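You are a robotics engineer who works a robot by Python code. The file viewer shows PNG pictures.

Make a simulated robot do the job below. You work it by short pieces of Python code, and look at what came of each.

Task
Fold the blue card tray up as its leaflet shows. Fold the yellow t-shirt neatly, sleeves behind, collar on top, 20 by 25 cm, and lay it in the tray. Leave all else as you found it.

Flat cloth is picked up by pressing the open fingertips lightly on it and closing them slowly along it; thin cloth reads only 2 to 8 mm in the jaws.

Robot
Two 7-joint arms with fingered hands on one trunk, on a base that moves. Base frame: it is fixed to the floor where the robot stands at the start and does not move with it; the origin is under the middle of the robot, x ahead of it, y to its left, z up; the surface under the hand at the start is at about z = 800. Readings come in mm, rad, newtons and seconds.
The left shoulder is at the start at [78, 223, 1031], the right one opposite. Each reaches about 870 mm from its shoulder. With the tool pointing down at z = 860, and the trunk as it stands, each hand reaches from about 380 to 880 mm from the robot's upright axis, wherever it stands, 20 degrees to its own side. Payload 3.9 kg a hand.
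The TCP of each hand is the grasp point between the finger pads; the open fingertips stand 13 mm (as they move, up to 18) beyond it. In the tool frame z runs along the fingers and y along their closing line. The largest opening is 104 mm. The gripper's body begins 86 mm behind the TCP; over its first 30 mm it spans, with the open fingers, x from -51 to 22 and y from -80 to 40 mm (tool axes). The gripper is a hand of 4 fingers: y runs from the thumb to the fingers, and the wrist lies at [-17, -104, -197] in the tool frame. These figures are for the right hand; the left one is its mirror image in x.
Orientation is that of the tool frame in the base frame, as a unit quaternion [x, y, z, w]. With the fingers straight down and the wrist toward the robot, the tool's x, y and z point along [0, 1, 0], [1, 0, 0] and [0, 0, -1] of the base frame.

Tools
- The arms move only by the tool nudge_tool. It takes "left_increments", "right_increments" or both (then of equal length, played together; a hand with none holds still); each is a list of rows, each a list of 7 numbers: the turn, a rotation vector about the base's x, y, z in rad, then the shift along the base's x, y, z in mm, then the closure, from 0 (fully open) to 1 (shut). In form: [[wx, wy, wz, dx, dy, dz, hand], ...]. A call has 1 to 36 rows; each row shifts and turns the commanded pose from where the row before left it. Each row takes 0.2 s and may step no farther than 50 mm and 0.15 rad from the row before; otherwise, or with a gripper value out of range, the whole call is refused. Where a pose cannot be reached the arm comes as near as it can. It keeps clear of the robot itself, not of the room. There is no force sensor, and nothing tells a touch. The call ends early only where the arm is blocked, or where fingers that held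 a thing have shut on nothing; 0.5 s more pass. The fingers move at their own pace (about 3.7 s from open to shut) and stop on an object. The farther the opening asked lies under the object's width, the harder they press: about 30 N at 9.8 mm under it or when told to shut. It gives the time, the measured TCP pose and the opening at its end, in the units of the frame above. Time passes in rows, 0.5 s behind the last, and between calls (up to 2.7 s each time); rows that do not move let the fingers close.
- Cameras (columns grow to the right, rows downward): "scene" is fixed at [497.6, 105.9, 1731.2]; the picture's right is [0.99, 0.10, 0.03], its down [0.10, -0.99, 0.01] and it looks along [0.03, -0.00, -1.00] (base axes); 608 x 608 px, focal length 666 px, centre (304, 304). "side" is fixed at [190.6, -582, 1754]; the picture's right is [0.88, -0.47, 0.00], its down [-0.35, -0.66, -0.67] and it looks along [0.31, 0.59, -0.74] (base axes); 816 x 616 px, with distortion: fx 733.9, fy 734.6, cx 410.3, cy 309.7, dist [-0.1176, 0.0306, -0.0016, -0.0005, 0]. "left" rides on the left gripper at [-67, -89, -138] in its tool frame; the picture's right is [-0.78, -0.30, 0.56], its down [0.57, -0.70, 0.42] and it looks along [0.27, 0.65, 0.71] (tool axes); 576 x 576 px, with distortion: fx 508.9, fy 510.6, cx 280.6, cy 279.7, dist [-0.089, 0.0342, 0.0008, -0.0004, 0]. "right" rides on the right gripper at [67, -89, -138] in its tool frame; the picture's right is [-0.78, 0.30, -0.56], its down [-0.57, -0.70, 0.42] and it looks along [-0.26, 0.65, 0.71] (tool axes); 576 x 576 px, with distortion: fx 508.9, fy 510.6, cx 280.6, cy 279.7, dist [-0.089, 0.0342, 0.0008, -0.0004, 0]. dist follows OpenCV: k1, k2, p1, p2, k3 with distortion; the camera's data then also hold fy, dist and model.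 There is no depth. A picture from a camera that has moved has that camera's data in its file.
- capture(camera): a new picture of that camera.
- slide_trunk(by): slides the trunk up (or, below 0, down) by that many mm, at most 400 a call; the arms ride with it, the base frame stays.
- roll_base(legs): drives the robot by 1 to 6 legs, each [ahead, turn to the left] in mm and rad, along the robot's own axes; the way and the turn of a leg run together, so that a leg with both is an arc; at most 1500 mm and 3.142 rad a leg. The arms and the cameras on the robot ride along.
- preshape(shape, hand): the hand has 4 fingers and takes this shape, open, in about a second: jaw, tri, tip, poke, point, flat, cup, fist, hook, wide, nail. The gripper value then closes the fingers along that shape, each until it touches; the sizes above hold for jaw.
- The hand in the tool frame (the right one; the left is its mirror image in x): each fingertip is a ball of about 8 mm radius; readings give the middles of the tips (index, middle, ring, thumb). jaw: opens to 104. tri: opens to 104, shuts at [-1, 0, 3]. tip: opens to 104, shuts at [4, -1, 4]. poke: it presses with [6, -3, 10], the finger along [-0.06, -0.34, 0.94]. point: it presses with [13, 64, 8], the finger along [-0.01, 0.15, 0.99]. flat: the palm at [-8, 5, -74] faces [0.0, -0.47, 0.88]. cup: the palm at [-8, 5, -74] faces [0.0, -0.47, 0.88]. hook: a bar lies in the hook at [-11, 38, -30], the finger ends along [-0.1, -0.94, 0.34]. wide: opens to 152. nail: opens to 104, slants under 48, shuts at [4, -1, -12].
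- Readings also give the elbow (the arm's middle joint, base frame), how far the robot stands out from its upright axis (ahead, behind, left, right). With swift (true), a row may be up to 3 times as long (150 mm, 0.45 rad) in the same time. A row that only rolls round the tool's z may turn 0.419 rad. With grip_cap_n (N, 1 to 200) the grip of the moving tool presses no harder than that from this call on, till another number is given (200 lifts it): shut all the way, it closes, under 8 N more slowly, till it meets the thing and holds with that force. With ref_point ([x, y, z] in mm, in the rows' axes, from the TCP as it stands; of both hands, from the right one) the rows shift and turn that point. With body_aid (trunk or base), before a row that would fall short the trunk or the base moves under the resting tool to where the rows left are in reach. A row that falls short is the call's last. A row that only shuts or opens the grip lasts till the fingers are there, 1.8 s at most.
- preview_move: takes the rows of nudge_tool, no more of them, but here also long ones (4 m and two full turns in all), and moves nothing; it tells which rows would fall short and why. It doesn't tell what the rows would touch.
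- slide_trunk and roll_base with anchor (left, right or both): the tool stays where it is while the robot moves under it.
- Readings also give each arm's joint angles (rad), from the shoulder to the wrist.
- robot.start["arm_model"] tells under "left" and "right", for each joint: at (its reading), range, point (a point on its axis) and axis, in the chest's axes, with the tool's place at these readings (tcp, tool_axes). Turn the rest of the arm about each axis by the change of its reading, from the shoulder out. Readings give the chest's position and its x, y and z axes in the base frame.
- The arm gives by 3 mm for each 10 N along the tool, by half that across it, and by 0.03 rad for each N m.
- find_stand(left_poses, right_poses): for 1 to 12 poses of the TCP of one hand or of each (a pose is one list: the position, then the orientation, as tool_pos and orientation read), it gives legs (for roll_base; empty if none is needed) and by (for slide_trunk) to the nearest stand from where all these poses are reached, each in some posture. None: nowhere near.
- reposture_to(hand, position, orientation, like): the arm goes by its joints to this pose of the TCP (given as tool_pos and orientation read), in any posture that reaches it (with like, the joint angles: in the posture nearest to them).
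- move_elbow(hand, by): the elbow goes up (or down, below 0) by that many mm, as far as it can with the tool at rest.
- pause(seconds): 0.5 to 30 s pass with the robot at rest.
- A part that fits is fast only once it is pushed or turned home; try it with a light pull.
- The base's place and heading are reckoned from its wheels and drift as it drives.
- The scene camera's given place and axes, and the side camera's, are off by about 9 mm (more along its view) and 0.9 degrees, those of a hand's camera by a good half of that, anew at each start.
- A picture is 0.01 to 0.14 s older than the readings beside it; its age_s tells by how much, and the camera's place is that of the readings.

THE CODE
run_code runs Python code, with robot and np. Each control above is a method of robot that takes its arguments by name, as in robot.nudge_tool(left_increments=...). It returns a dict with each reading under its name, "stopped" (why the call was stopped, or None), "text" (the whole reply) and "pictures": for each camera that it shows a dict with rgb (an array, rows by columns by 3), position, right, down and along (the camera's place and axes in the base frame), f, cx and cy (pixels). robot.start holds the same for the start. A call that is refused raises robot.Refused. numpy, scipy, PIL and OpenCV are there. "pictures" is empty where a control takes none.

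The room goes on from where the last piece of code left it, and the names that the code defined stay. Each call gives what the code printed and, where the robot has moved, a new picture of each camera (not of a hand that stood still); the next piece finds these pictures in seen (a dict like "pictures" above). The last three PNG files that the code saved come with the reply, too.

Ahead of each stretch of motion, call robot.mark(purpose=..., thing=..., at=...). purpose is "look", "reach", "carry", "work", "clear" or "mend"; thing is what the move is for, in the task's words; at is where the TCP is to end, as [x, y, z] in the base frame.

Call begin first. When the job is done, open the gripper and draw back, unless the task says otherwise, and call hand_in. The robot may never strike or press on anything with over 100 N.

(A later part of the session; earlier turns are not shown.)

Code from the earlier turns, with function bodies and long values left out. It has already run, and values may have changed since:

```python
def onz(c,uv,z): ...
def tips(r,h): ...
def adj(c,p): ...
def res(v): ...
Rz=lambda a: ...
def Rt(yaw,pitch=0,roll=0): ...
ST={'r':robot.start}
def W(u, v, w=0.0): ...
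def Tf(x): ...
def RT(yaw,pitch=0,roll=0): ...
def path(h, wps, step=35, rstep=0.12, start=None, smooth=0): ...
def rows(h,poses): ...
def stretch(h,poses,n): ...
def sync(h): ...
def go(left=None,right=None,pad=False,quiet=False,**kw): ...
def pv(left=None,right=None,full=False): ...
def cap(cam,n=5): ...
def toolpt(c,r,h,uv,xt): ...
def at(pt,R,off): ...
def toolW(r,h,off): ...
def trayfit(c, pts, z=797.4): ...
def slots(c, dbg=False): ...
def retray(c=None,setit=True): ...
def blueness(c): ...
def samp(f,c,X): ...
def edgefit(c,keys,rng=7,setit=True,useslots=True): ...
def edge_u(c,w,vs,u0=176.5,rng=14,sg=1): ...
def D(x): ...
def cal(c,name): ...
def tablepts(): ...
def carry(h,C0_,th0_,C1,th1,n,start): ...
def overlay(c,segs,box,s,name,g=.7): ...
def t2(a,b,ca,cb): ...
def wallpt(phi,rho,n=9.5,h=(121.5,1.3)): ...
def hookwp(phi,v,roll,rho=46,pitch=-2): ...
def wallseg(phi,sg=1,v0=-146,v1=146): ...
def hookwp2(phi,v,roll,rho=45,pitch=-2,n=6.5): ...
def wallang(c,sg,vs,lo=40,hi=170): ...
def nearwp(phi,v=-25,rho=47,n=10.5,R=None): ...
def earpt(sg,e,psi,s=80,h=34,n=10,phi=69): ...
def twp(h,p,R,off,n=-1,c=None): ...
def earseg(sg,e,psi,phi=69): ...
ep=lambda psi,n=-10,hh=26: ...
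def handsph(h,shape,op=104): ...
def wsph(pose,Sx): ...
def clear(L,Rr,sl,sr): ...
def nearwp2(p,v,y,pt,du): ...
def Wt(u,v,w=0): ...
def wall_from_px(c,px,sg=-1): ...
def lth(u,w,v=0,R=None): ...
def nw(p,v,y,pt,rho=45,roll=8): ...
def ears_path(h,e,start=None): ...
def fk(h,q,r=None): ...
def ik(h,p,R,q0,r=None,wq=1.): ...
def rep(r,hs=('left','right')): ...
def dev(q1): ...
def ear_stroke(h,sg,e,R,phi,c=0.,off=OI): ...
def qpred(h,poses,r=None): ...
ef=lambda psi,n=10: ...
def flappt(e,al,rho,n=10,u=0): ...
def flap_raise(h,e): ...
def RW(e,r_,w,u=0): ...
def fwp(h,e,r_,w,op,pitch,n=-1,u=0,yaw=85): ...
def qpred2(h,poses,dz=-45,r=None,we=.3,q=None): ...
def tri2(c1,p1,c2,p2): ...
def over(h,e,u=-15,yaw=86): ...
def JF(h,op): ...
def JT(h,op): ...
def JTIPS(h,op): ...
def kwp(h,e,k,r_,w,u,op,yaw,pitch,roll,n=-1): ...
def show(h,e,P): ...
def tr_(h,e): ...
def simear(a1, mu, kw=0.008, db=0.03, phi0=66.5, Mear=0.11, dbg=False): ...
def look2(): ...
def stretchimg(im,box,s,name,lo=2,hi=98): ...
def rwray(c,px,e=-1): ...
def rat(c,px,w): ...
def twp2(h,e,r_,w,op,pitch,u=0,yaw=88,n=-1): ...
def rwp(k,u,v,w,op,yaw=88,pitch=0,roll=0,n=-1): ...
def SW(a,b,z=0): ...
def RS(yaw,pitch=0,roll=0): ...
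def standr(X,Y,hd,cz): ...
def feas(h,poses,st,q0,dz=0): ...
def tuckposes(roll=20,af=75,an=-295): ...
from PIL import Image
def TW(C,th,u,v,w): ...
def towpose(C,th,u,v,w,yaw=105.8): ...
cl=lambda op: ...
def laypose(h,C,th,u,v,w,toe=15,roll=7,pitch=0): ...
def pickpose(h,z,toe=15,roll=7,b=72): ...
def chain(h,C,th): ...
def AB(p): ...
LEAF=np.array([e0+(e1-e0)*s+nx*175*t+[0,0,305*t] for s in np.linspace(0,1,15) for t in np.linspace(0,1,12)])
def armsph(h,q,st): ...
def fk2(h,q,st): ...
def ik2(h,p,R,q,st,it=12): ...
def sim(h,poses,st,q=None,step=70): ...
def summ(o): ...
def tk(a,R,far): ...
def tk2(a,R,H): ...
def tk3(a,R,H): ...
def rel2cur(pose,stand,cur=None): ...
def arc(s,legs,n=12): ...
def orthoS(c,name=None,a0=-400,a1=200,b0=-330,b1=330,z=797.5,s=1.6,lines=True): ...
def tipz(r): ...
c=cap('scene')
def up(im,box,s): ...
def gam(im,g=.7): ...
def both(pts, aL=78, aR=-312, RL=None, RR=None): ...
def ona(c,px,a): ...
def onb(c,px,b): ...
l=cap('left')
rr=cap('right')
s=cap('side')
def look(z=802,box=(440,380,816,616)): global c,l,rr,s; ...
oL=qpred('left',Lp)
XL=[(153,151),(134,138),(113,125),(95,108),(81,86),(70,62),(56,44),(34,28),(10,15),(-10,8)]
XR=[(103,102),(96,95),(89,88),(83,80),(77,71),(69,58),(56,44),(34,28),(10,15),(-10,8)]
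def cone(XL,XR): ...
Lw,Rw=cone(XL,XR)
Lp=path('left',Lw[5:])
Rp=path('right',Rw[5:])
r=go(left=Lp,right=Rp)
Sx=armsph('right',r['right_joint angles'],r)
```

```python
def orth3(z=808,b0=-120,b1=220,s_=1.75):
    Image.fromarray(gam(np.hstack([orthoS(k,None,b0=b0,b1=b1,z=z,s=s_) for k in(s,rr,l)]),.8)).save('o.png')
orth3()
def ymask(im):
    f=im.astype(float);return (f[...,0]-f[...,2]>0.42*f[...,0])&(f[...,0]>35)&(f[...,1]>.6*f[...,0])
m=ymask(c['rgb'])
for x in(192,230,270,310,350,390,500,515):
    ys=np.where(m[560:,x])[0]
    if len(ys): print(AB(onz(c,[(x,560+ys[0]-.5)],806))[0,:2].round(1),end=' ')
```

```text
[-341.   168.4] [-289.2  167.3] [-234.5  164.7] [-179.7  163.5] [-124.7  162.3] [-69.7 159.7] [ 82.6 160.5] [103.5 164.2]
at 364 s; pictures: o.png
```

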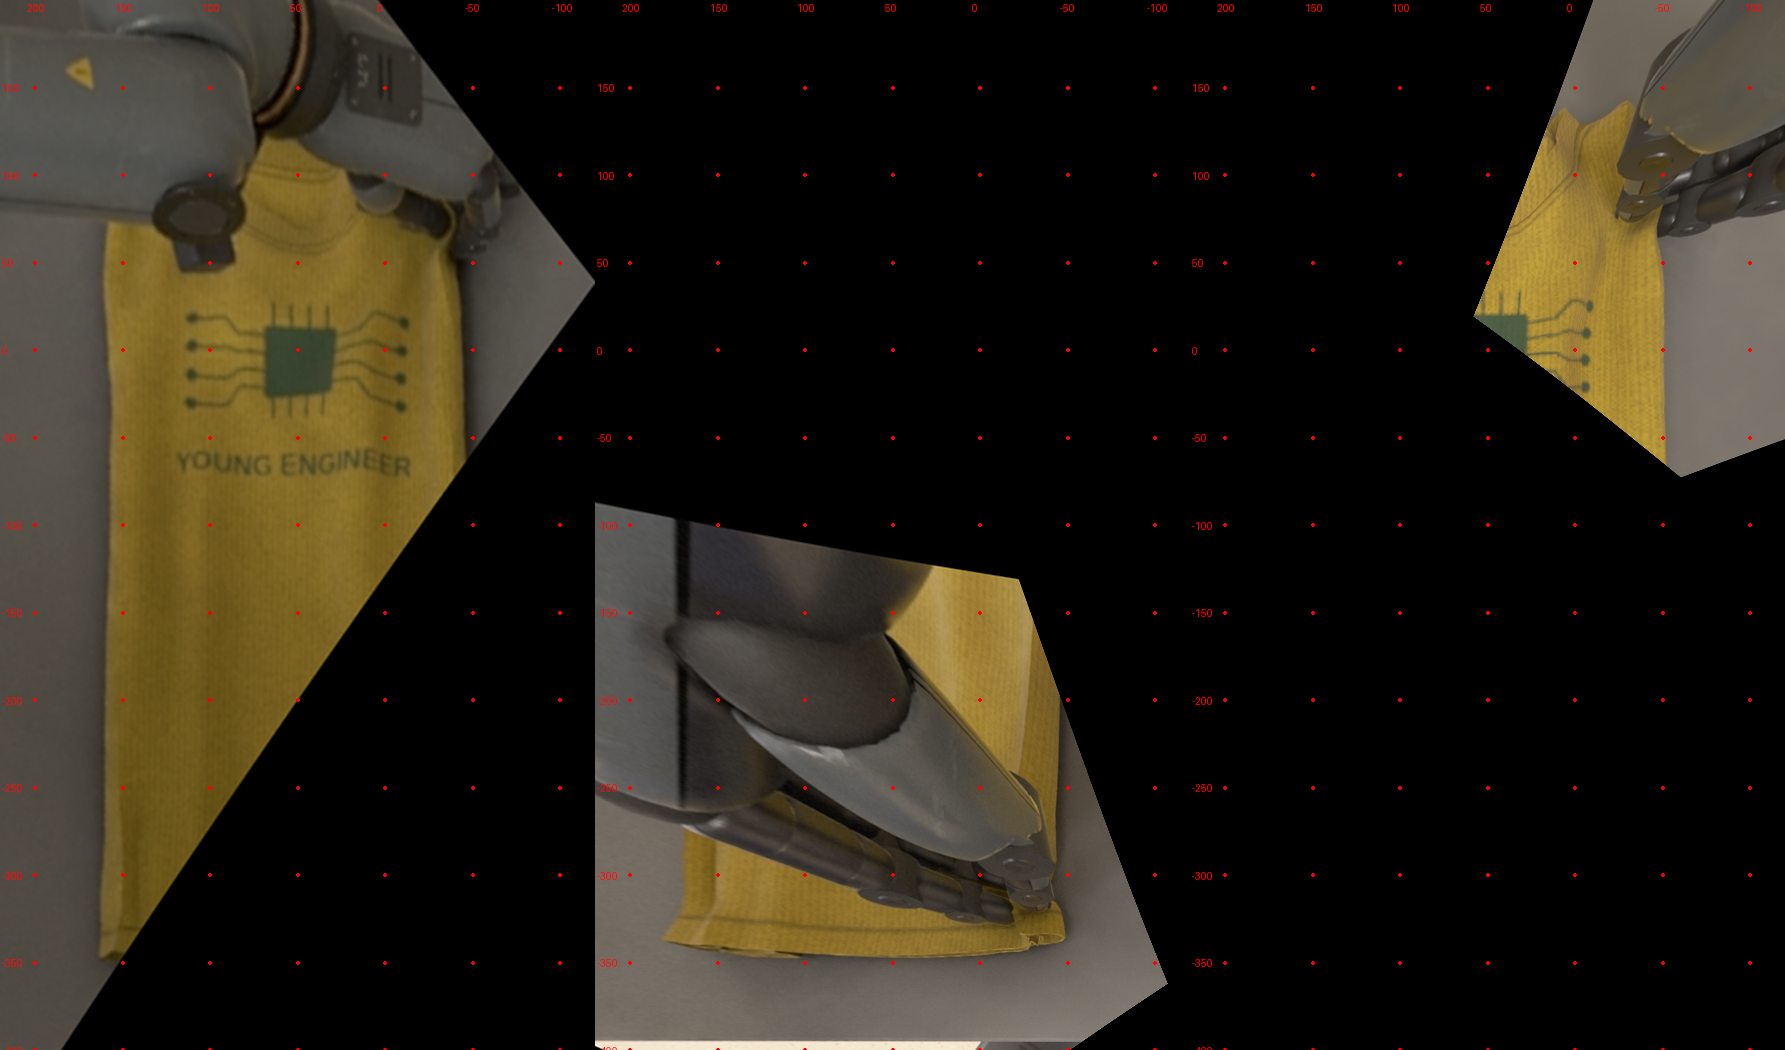

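```python
Lp,Rp=both([(-48,21,None,-2)],aR=-314)
pv(left=Lp,right=Rp)
robot.mark(purpose='work',thing='yellow t-shirt',at=[float(x) for x in Lp[-1][0]])
r=go(left=Lp,right=Rp);look();orth3()
def sedge():
    m=ymask(c['rgb'])
    for x in(192,230,270,310,350,390,500,515):
        ys=np.where(m[560:,x])[0]
        if len(ys): print(AB(onz(c,[(x,560+ys[0]-.5)],806))[0,:2].round(1),end=' ')
sedge()
```

```text
every row is in reach
left fingertips at the last pose, as now bent (base frame): [[828.0, -497.0, 812.0], [846.0, -493.0, 817.0], [863.0, -485.0, 825.0], [833.0, -482.0, 818.0]]
right fingertips at the last pose, as now bent (base frame): [[435.0, -510.0, 814.0], [454.0, -510.0, 814.0], [473.0, -512.0, 817.0], [444.0, -527.0, 815.0]]
left [833.0, -483.9, 818.4] err [-2.1  0.3  1.4] [ 0.001 -0.006 -0.002] open 1.6 q [1.27, 0.69, -1.5, 1.17, 1.47, -0.51, -0.24] elbow [609.1, -97.1, 1123.0]
right [443.1, -520.1, 817.6] err [-1.7  0.3  0.6] [-0.    -0.003 -0.003] open 4.3 q [1.44, 1.16, -1.72, 1.94, 2.31, -0.94, -1.56] elbow [187.1, -708.1, 1205.0]
t 364.9 stopped None chest [139.3, -195.9, 1160.6] []
[103.3 149.1]
at 365 s; pictures: scene, right, left, side, a.png, b.png, o.png
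```

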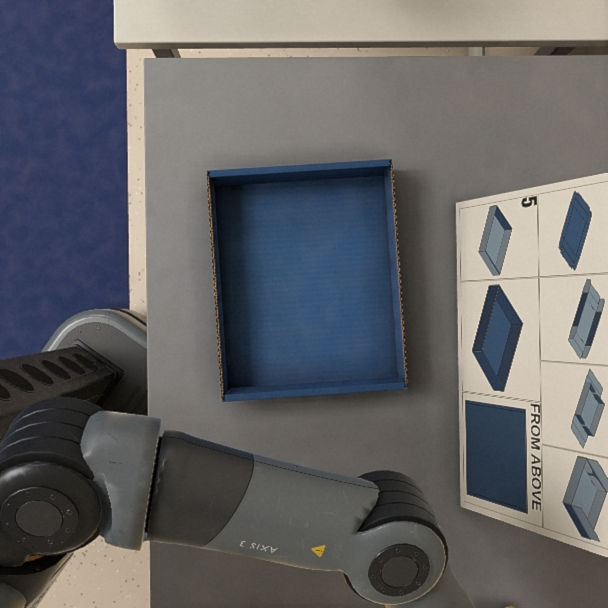

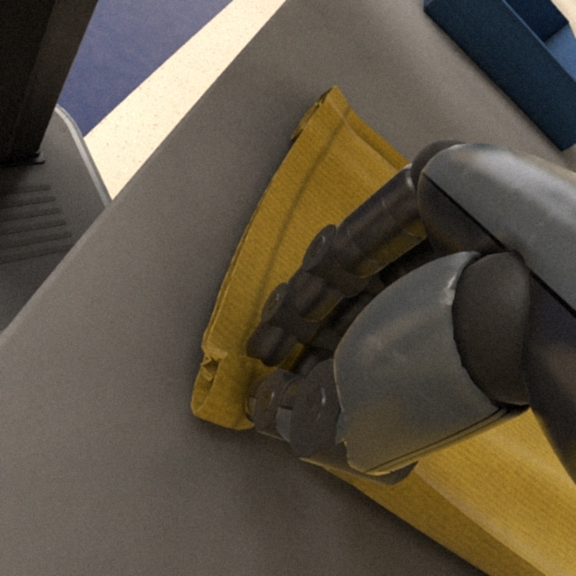

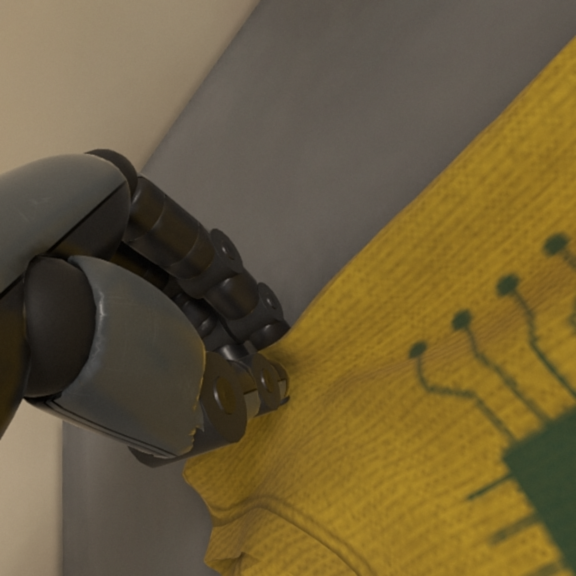

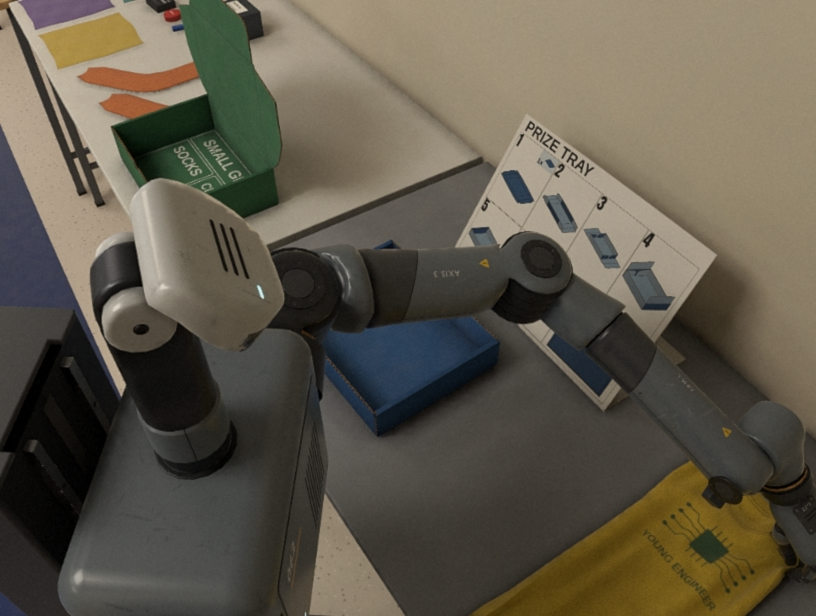

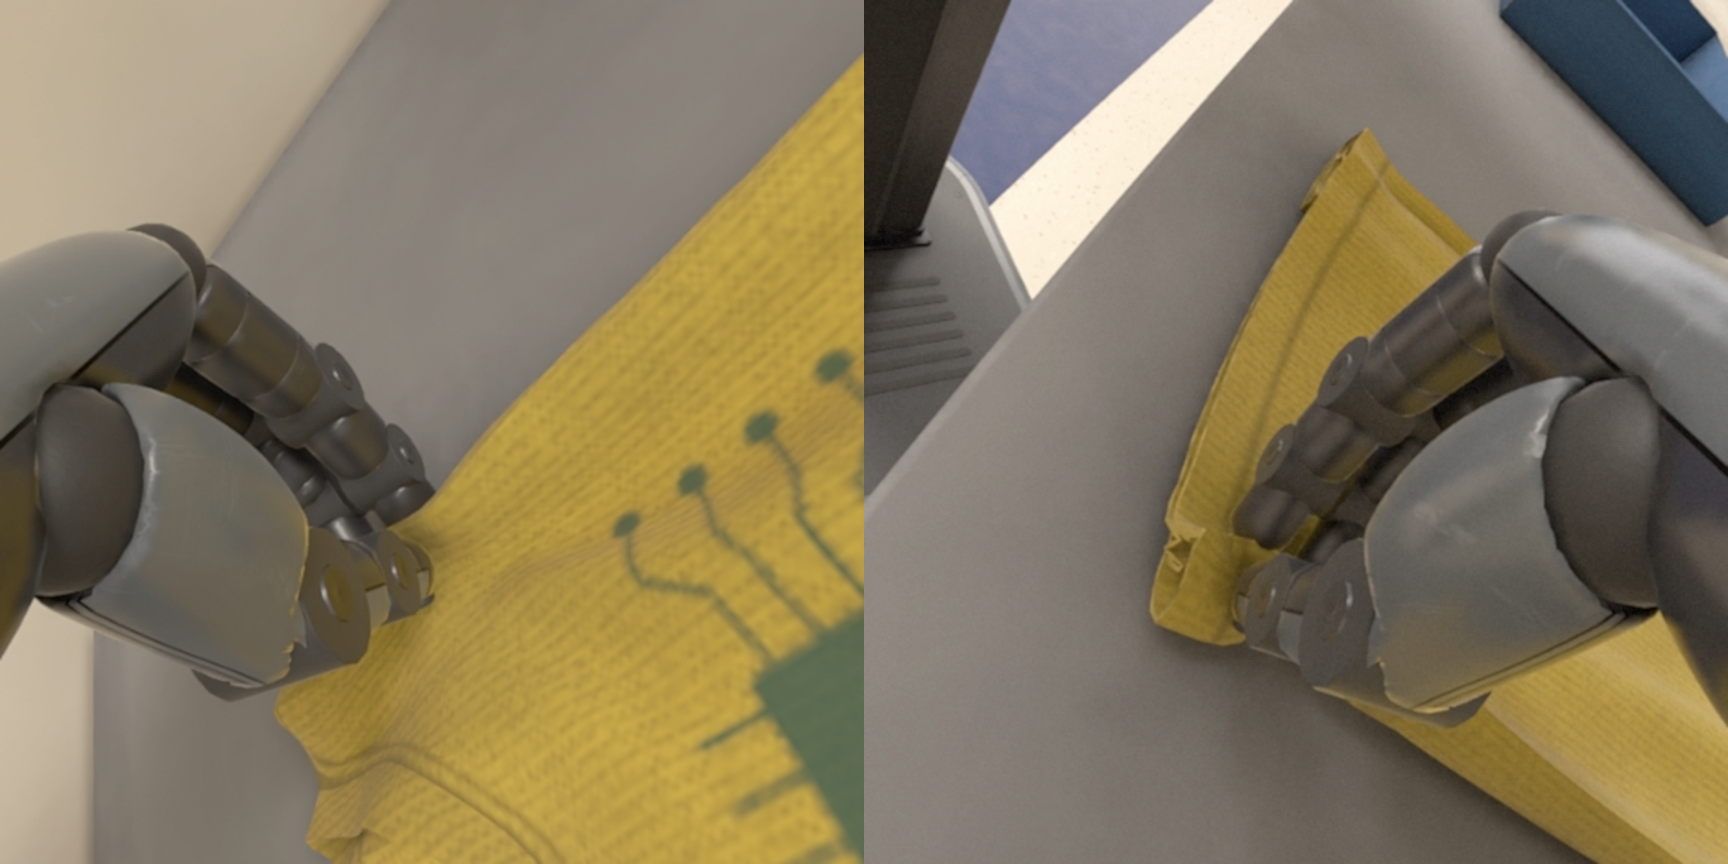

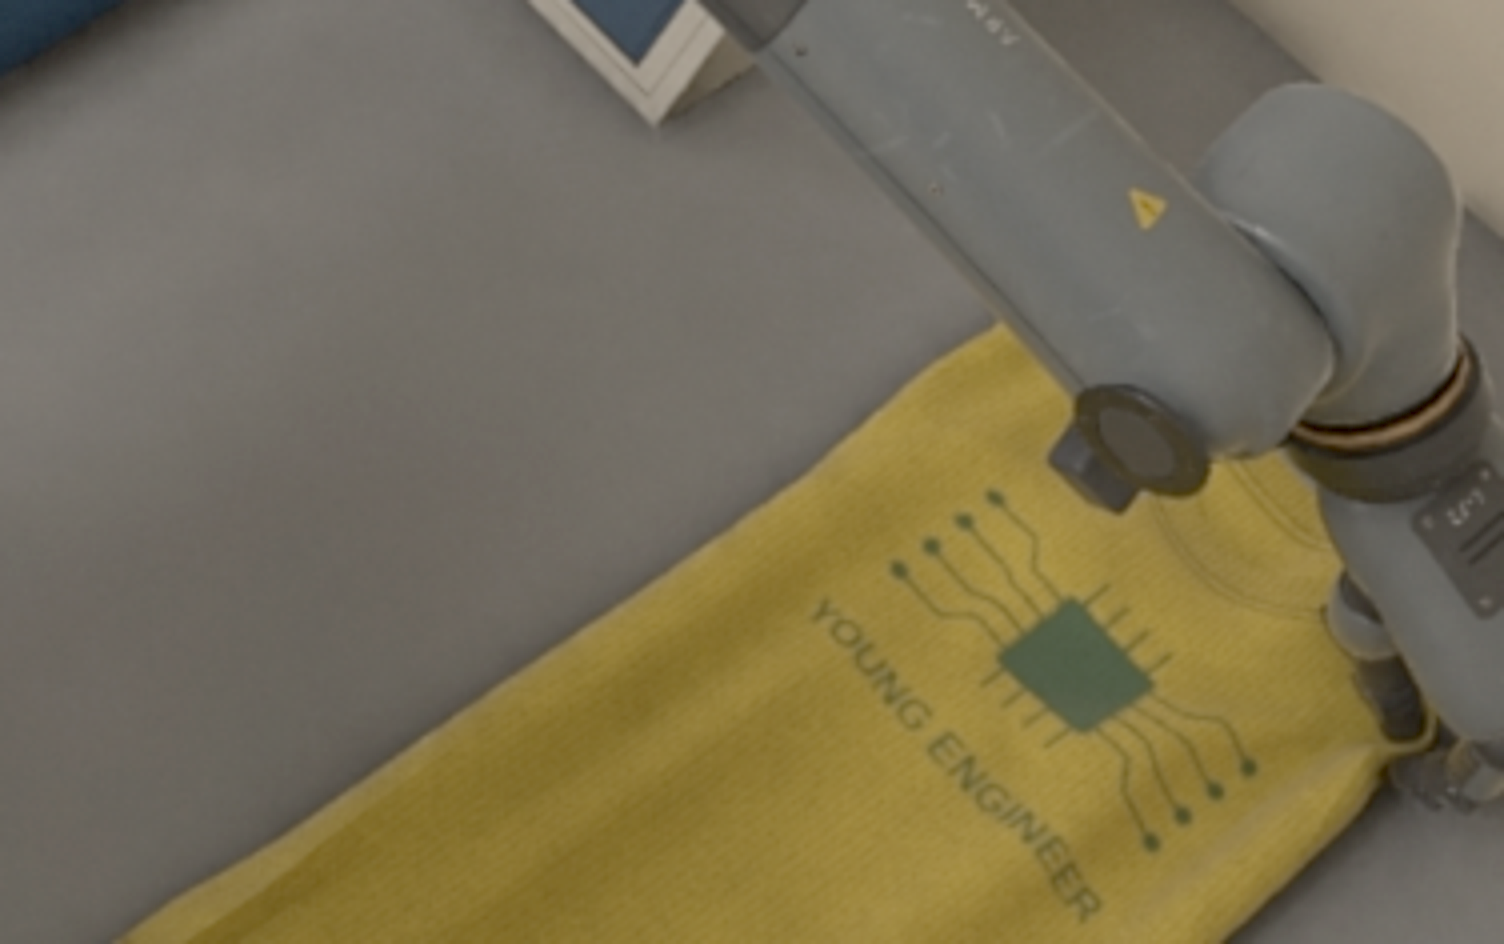

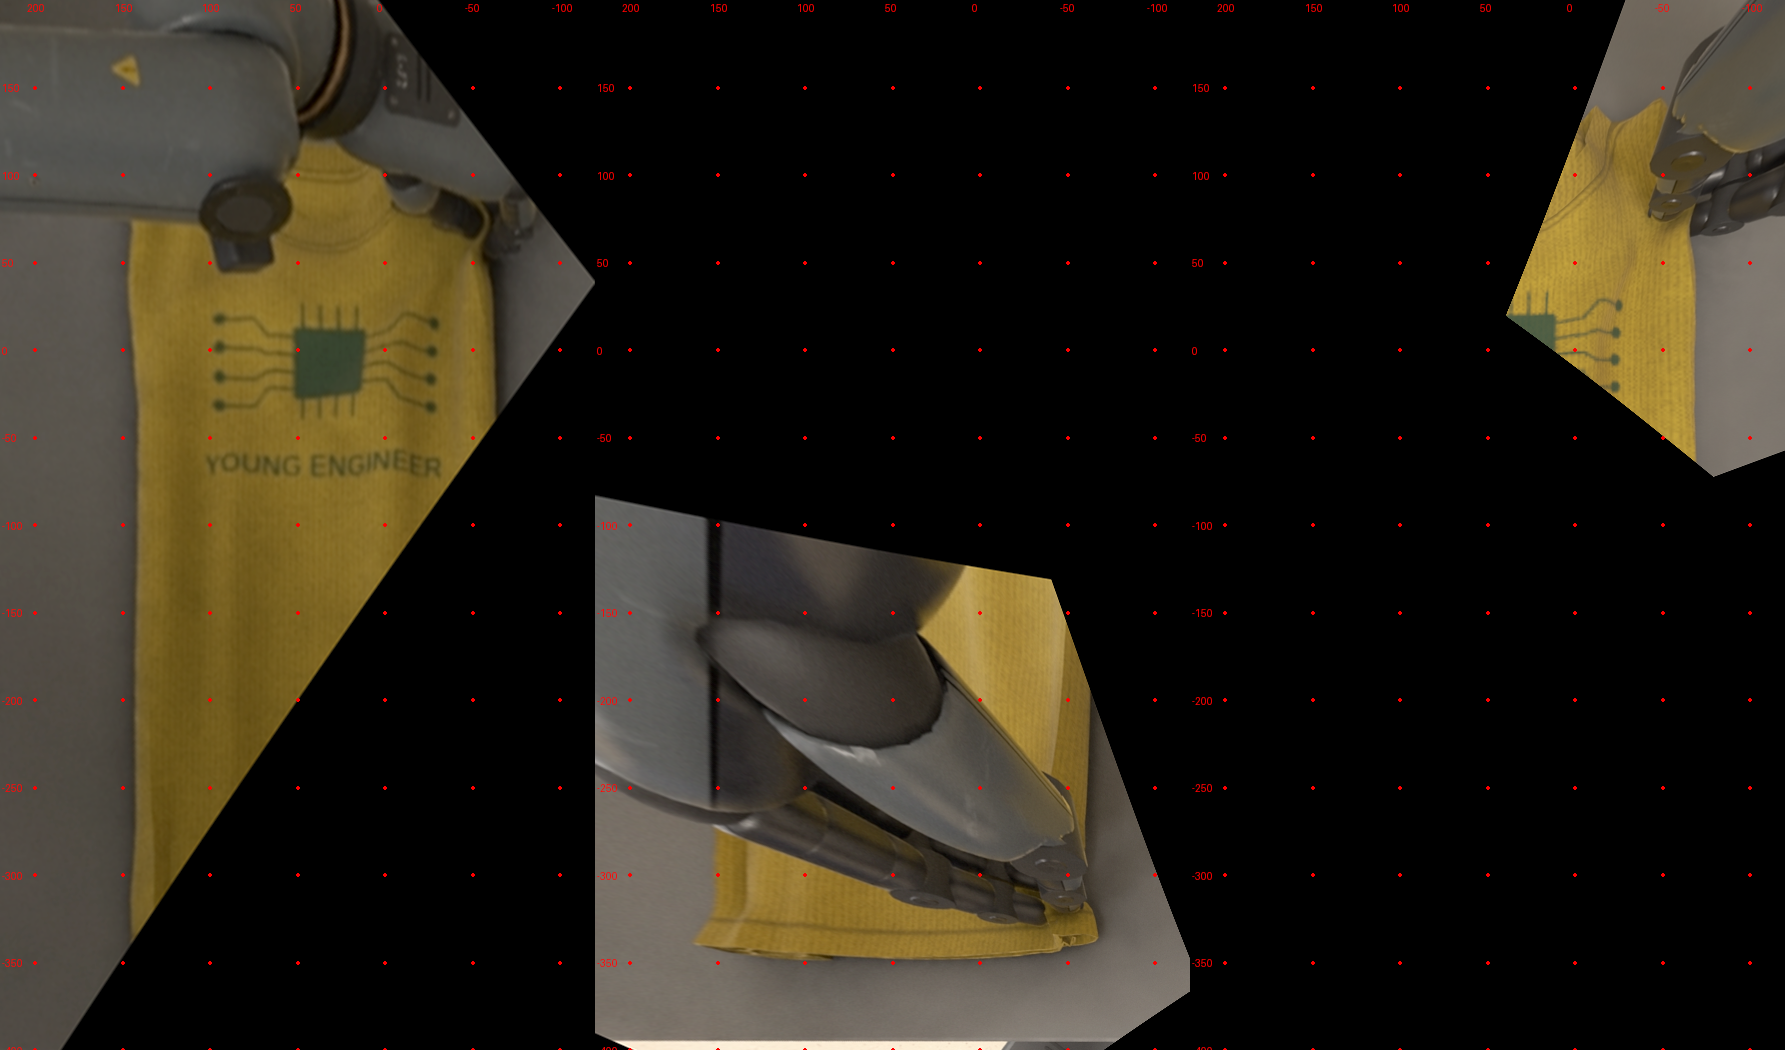

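```python
def RP(h,toe=8,roll=5,pitch=-1.5):
    s_=1 if h=='right' else -1
    return RS(s_*toe,pitch,s_*roll)
op=86
Lp=path('left',[(SW(78,-48,22),None,cl(24),-4),(SW(78,-48,50),None,cl(34),-2),(SW(55,-15,95),RS(-80,-2,10),cl(44),-2),(SW(-30,80,120),RS(-42,-2,2),cl(68),-5),(SW(-97,114,110),RP('left'),cl(op),-5)],rstep=.14,smooth=1)
Rp=path('right',[(SW(-314,-48,22),None,cl(24),-4),(SW(-314,-48,50),None,cl(34),-2),(SW(-300,-46,95),RS(80,-2,0),cl(44),-2),(SW(-210,-44,120),RS(44,-2,3),cl(68),-5),(SW(-97,-41,110),RP('right'),cl(op),-5)],rstep=.14,smooth=1)
print(len(Lp),len(Rp),clear(Lp,Rp,'jaw','jaw'));pv(left=Lp,right=Rp)
oL=qpred('left',Lp);oR=qpred('right',Rp)
print([round((AB(armsph('right',o[:7],ST['r'])[:,:3])[:,1]-armsph('right',o[:7],ST['r'])[:,3]).min()+322) for o in oR])
print(oR[-1].round(2),oL[-1].round(2))
```

```text
18 18 [241, 241, 241, 241, 241, 238, 223, 203, 173, 148, 133, 121, 107, 98, 94, 86, 56, 33]
every row is in reach
left fingertips at the last pose, as now bent (base frame): [[656.0, -348.0, 903.0], [655.0, -329.0, 902.0], [649.0, -310.0, 904.0], [642.0, -339.0, 907.0]]
right fingertips at the last pose, as now bent (base frame): [[667.0, -482.0, 903.0], [670.0, -501.0, 902.0], [671.0, -520.0, 903.0], [652.0, -494.0, 904.0]]
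left qmin [1.05, 0.68, -1.49, 1.15, 0.59, -1.57, -0.26, 0.0] 
     qmax [1.32, 1.22, -1.34, 2.35, 1.49, -0.51, 2.01, 0.01]
right qmin [1.43, 0.55, -2.39, 1.75, 2.22, -0.98, -1.55, 0.0] 
     qmax [2.19, 1.26, -1.68, 2.02, 2.47, -0.02, 0.08, 0.01]
[51, 51, 51, 51, 51, 52, 52, 53, 54, 56, 59, 63, 69, 79, 96, 123, 157, 177]
[ 2.19  0.55 -2.39  1.75  2.47 -0.02  0.08  0.  ] [ 1.05  1.14 -1.34  2.35  0.59 -1.57  2.01  0.  ]
at 365 s; pictures: scene, side
```

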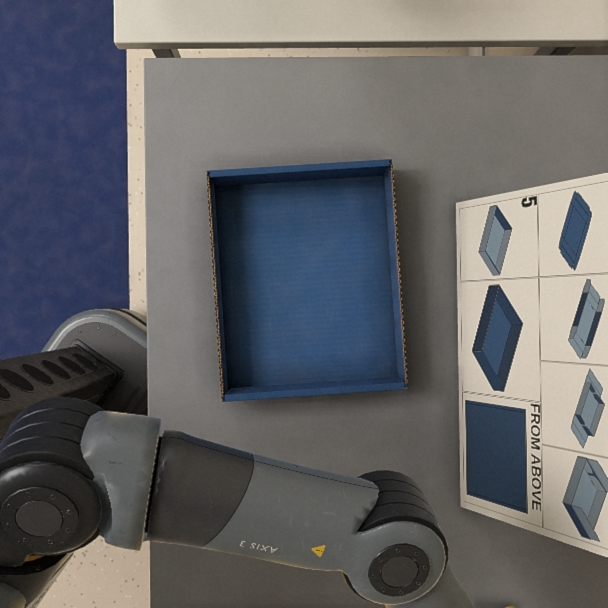

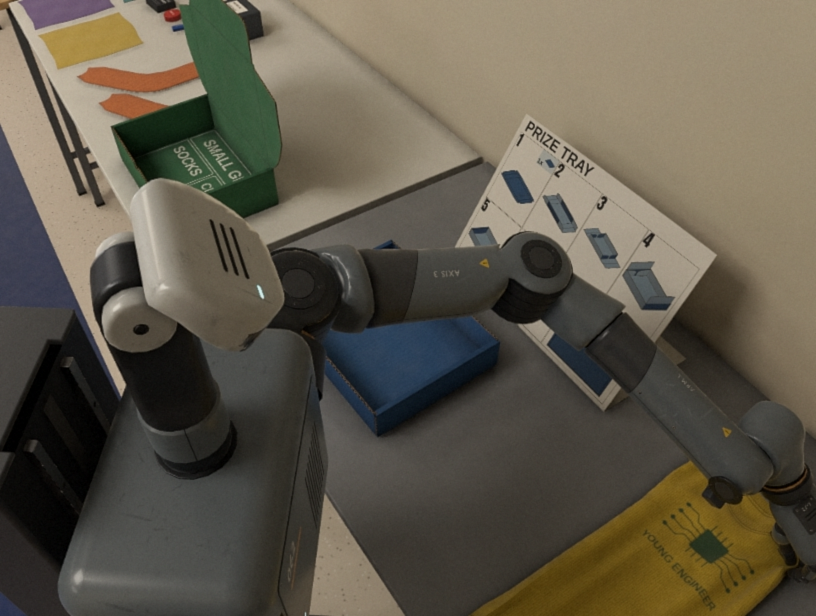

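```python
def seq(h,poses,st,q):
    o=[]
    for p in poses: q,e=ik2(h,p[0],p[1],q,st);o.append(np.r_[q,e,fk2(h,q,st)[2][3]])
    return np.array(o)
qr0=ST['r']['right_joint angles']
def rpath(toe,roll,mid,zend=110):
    return path('right',[(SW(-314,-48,50),None,cl(34),-2)]+mid+[(SW(-97,-41,zend),RP('right',toe,roll),cl(op),-5),(SW(-97,-41,17),None,None,-4),(SW(-97,-41,340),None,None,-8)],rstep=.14)
for nm,toe,roll,mid in(('base',8,5,[(SW(-210,-44,120),RS(44,-2,3),None,-5)]),('toe15',15,5,[(SW(-210,-44,120),RS(50,-2,3),None,-5)]),('move first',8,5,[(SW(-130,-60,110),RS(75,-2,0),None,-5)]),('move first out',8,5,[(SW(-110,-90,110),RS(60,-2,0),None,-5)]),('yaw first',8,5,[(SW(-290,-44,120),RS(30,-2,3),None,-5)]),('roll10',8,10,[(SW(-210,-44,120),RS(44,-2,3),None,-5)]),('roll0',15,0,[(SW(-210,-44,120),RS(44,-2,3),None,-5)]),('pitch',8,5,[(SW(-210,-44,120),RS(44,15,3),None,-5)])):
    P=rpath(toe,roll,mid);o=seq('right',P,ST['r'],qr0)
    print(nm,'err',o[:,7].max().round(),'q6',o[[-13,-9,-1],5].round(2),'q6max',o[:,5].max().round(2),'q5max',o[:,4].max().round(2),'q3min',o[:,2].min().round(2),'elbow',o[-9,8:].round())
```

```text
base err 0.0 q6 [ 0.02  0.18 -0.61] q6max 0.18 q5max 2.38 q3min -2.5 elbow [ 358. -534. 1290.]
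toe15 err 0.0 q6 [-0.14  0.03 -0.7 ] q6max 0.03 q5max 2.37 q3min -2.33 elbow [ 339. -583. 1270.]
move first err 0.0 q6 [-0.02  0.13 -0.58] q6max 0.13 q5max 2.52 q3min -2.45 elbow [ 355. -543. 1288.]
move first out err 0.0 q6 [-0.01  0.14 -0.59] q6max 0.14 q5max 2.5 q3min -2.46 elbow [ 355. -542. 1288.]
yaw first err 0.0 q6 [-0.32 -0.29 -0.74] q6max -0.21 q5max 2.35 q3min -2.22 elbow [ 283. -661. 1190.]
roll10 err 0.0 q6 [-0.11  0.05 -0.67] q6max 0.05 q5max 2.39 q3min -2.34 elbow [ 338. -585. 1269.]
roll0 err 0.0 q6 [ 0.02  0.19 -0.64] q6max 0.19 q5max 2.36 q3min -2.51 elbow [ 359. -529. 1292.]
pitch err 0.0 q6 [ 0.08  0.19 -0.62] q6max 0.19 q5max 2.35 q3min -2.51 elbow [ 359. -532. 1291.]
at 365 s; pictures: none, as the robot has not moved
```

```python
TOE,ROL=11,6
Lp=path('left',[(SW(78,-48,22),None,cl(24),-4),(SW(78,-48,50),None,cl(34),-2),(SW(55,-15,95),RS(-80,-2,10),cl(44),-2),(SW(-10,80,120),RS(-44,-2,2),cl(68),-5),(SW(-97,115,110),RP('left',TOE,ROL),cl(op),-6)],rstep=.145,smooth=1)
Rp=path('right',[(SW(-314,-48,22),None,cl(24),-4),(SW(-314,-48,50),None,cl(34),-2),(SW(-305,-48,100),RS(66,-2,2),cl(48),-3),(SW(-255,-46,120),RS(27,-2,5),cl(70),-5),(SW(-97,-42,110),RP('right',TOE,ROL),cl(op),-5)],rstep=.145,smooth=1)
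print(len(Lp),len(Rp),clear(Lp,Rp,'jaw','jaw'));pv(left=Lp,right=Rp)
oL=qpred('left',Lp);oR=qpred('right',Rp)
print([round((AB(armsph('right',o[:7],ST['r'])[:,:3])[:,1]-armsph('right',o[:7],ST['r'])[:,3]).min()+322) for o in oR])
print(oR[-1].round(2),oL[-1].round(2))
def armgap(oL,oR,st):
    g=[]
    for a,b in zip(oL,oR):
        A=armsph('left',a[:7],st);B=armsph('right',b[:7],st);g.append(int((np.linalg.norm(A[:,None,:3]-B[None,:,:3],axis=2)-A[:,3:]-B[None,:,3]).min()))
    return g
print(armgap(oL,oR,ST['r']))
```

```text
19 19 [241, 241, 241, 241, 241, 239, 227, 215, 197, 181, 171, 164, 150, 134, 116, 103, 98, 68, 51]
every row is in reach
left fingertips at the last pose, as now bent (base frame): [[655.0, -348.0, 903.0], [655.0, -328.0, 902.0], [651.0, -309.0, 904.0], [642.0, -338.0, 906.0]]
right fingertips at the last pose, as now bent (base frame): [[666.0, -483.0, 904.0], [671.0, -501.0, 902.0], [672.0, -521.0, 902.0], [652.0, -495.0, 904.0]]
left qmin [1.04, 0.68, -1.49, 1.15, 0.57, -1.51, -0.26, 0.0] 
     qmax [1.32, 1.24, -1.34, 2.36, 1.49, -0.51, 1.98, 0.01]
right qmin [1.43, 0.67, -2.34, 1.78, 1.9, -0.98, -1.55, 0.0] 
     qmax [2.12, 1.37, -1.7, 2.25, 2.36, -0.05, 0.34, 0.02]
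[51, 51, 51, 51, 51, 52, 51, 52, 54, 56, 58, 61, 66, 81, 95, 113, 130, 145, 158]
[ 2.09  0.67 -2.31  1.78  2.06 -0.06  0.34  0.  ] [ 1.04  1.18 -1.34  2.36  0.57 -1.51  1.98  0.  ]
[241, 241, 241, 241, 241, 239, 227, 215, 197, 181, 171, 164, 151, 134, 116, 104, 98, 68, 51]
at 365 s; pictures: scene, side
```

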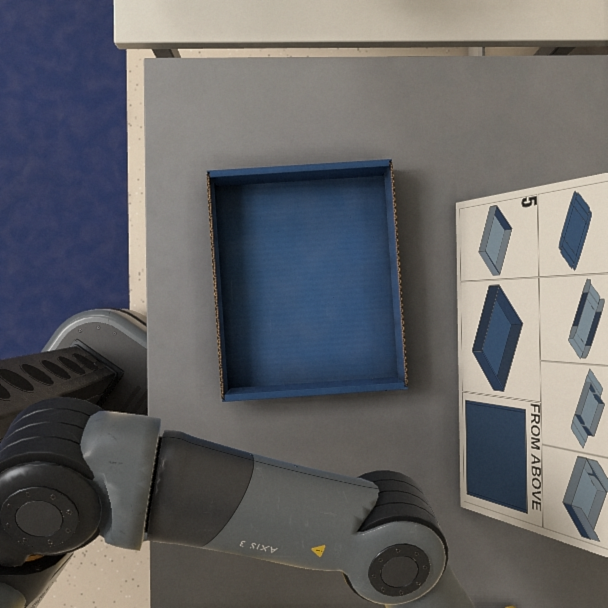

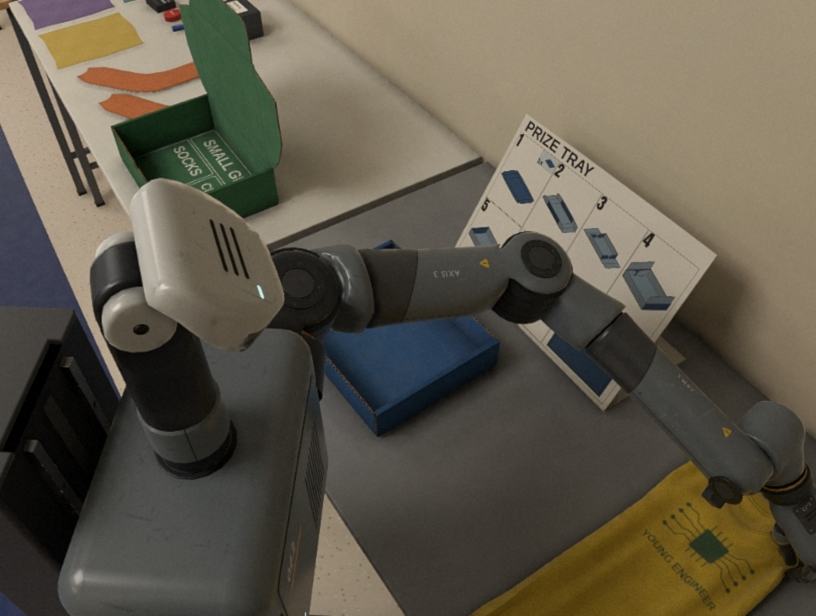

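```python
LpA,RpA=Lp,Rp
robot.mark(purpose='clear',thing='yellow t-shirt',at=[float(x) for x in LpA[11][0]])
r=go(left=LpA[:12],right=RpA[:12]);print(oR[11].round(2));look();orth3()
```

```text
left [748.5, -382.8, 912.0] err [-1.8 -0.2  1. ] [ 0.001 -0.004 -0.002] open 61.7 q [1.23, 1.19, -1.43, 2.0, 0.79, -0.91, 1.1] elbow [602.8, 39.0, 1172.0]
right [482.4, -515.5, 908.4] err [-1.1  0.1  0.4] [ 0.003 -0.001  0.001] open 60.5 q [1.76, 1.38, -1.91, 2.22, 2.17, -0.5, -0.62] elbow [134.8, -703.0, 1274.0]
t 369.1 stopped None chest [139.8, -196.3, 1159.9] []
[ 1.76  1.37 -1.91  2.21  2.16 -0.5  -0.61  0.01]
at 369 s; pictures: scene, right, left, side, a.png, b.png, o.png
```

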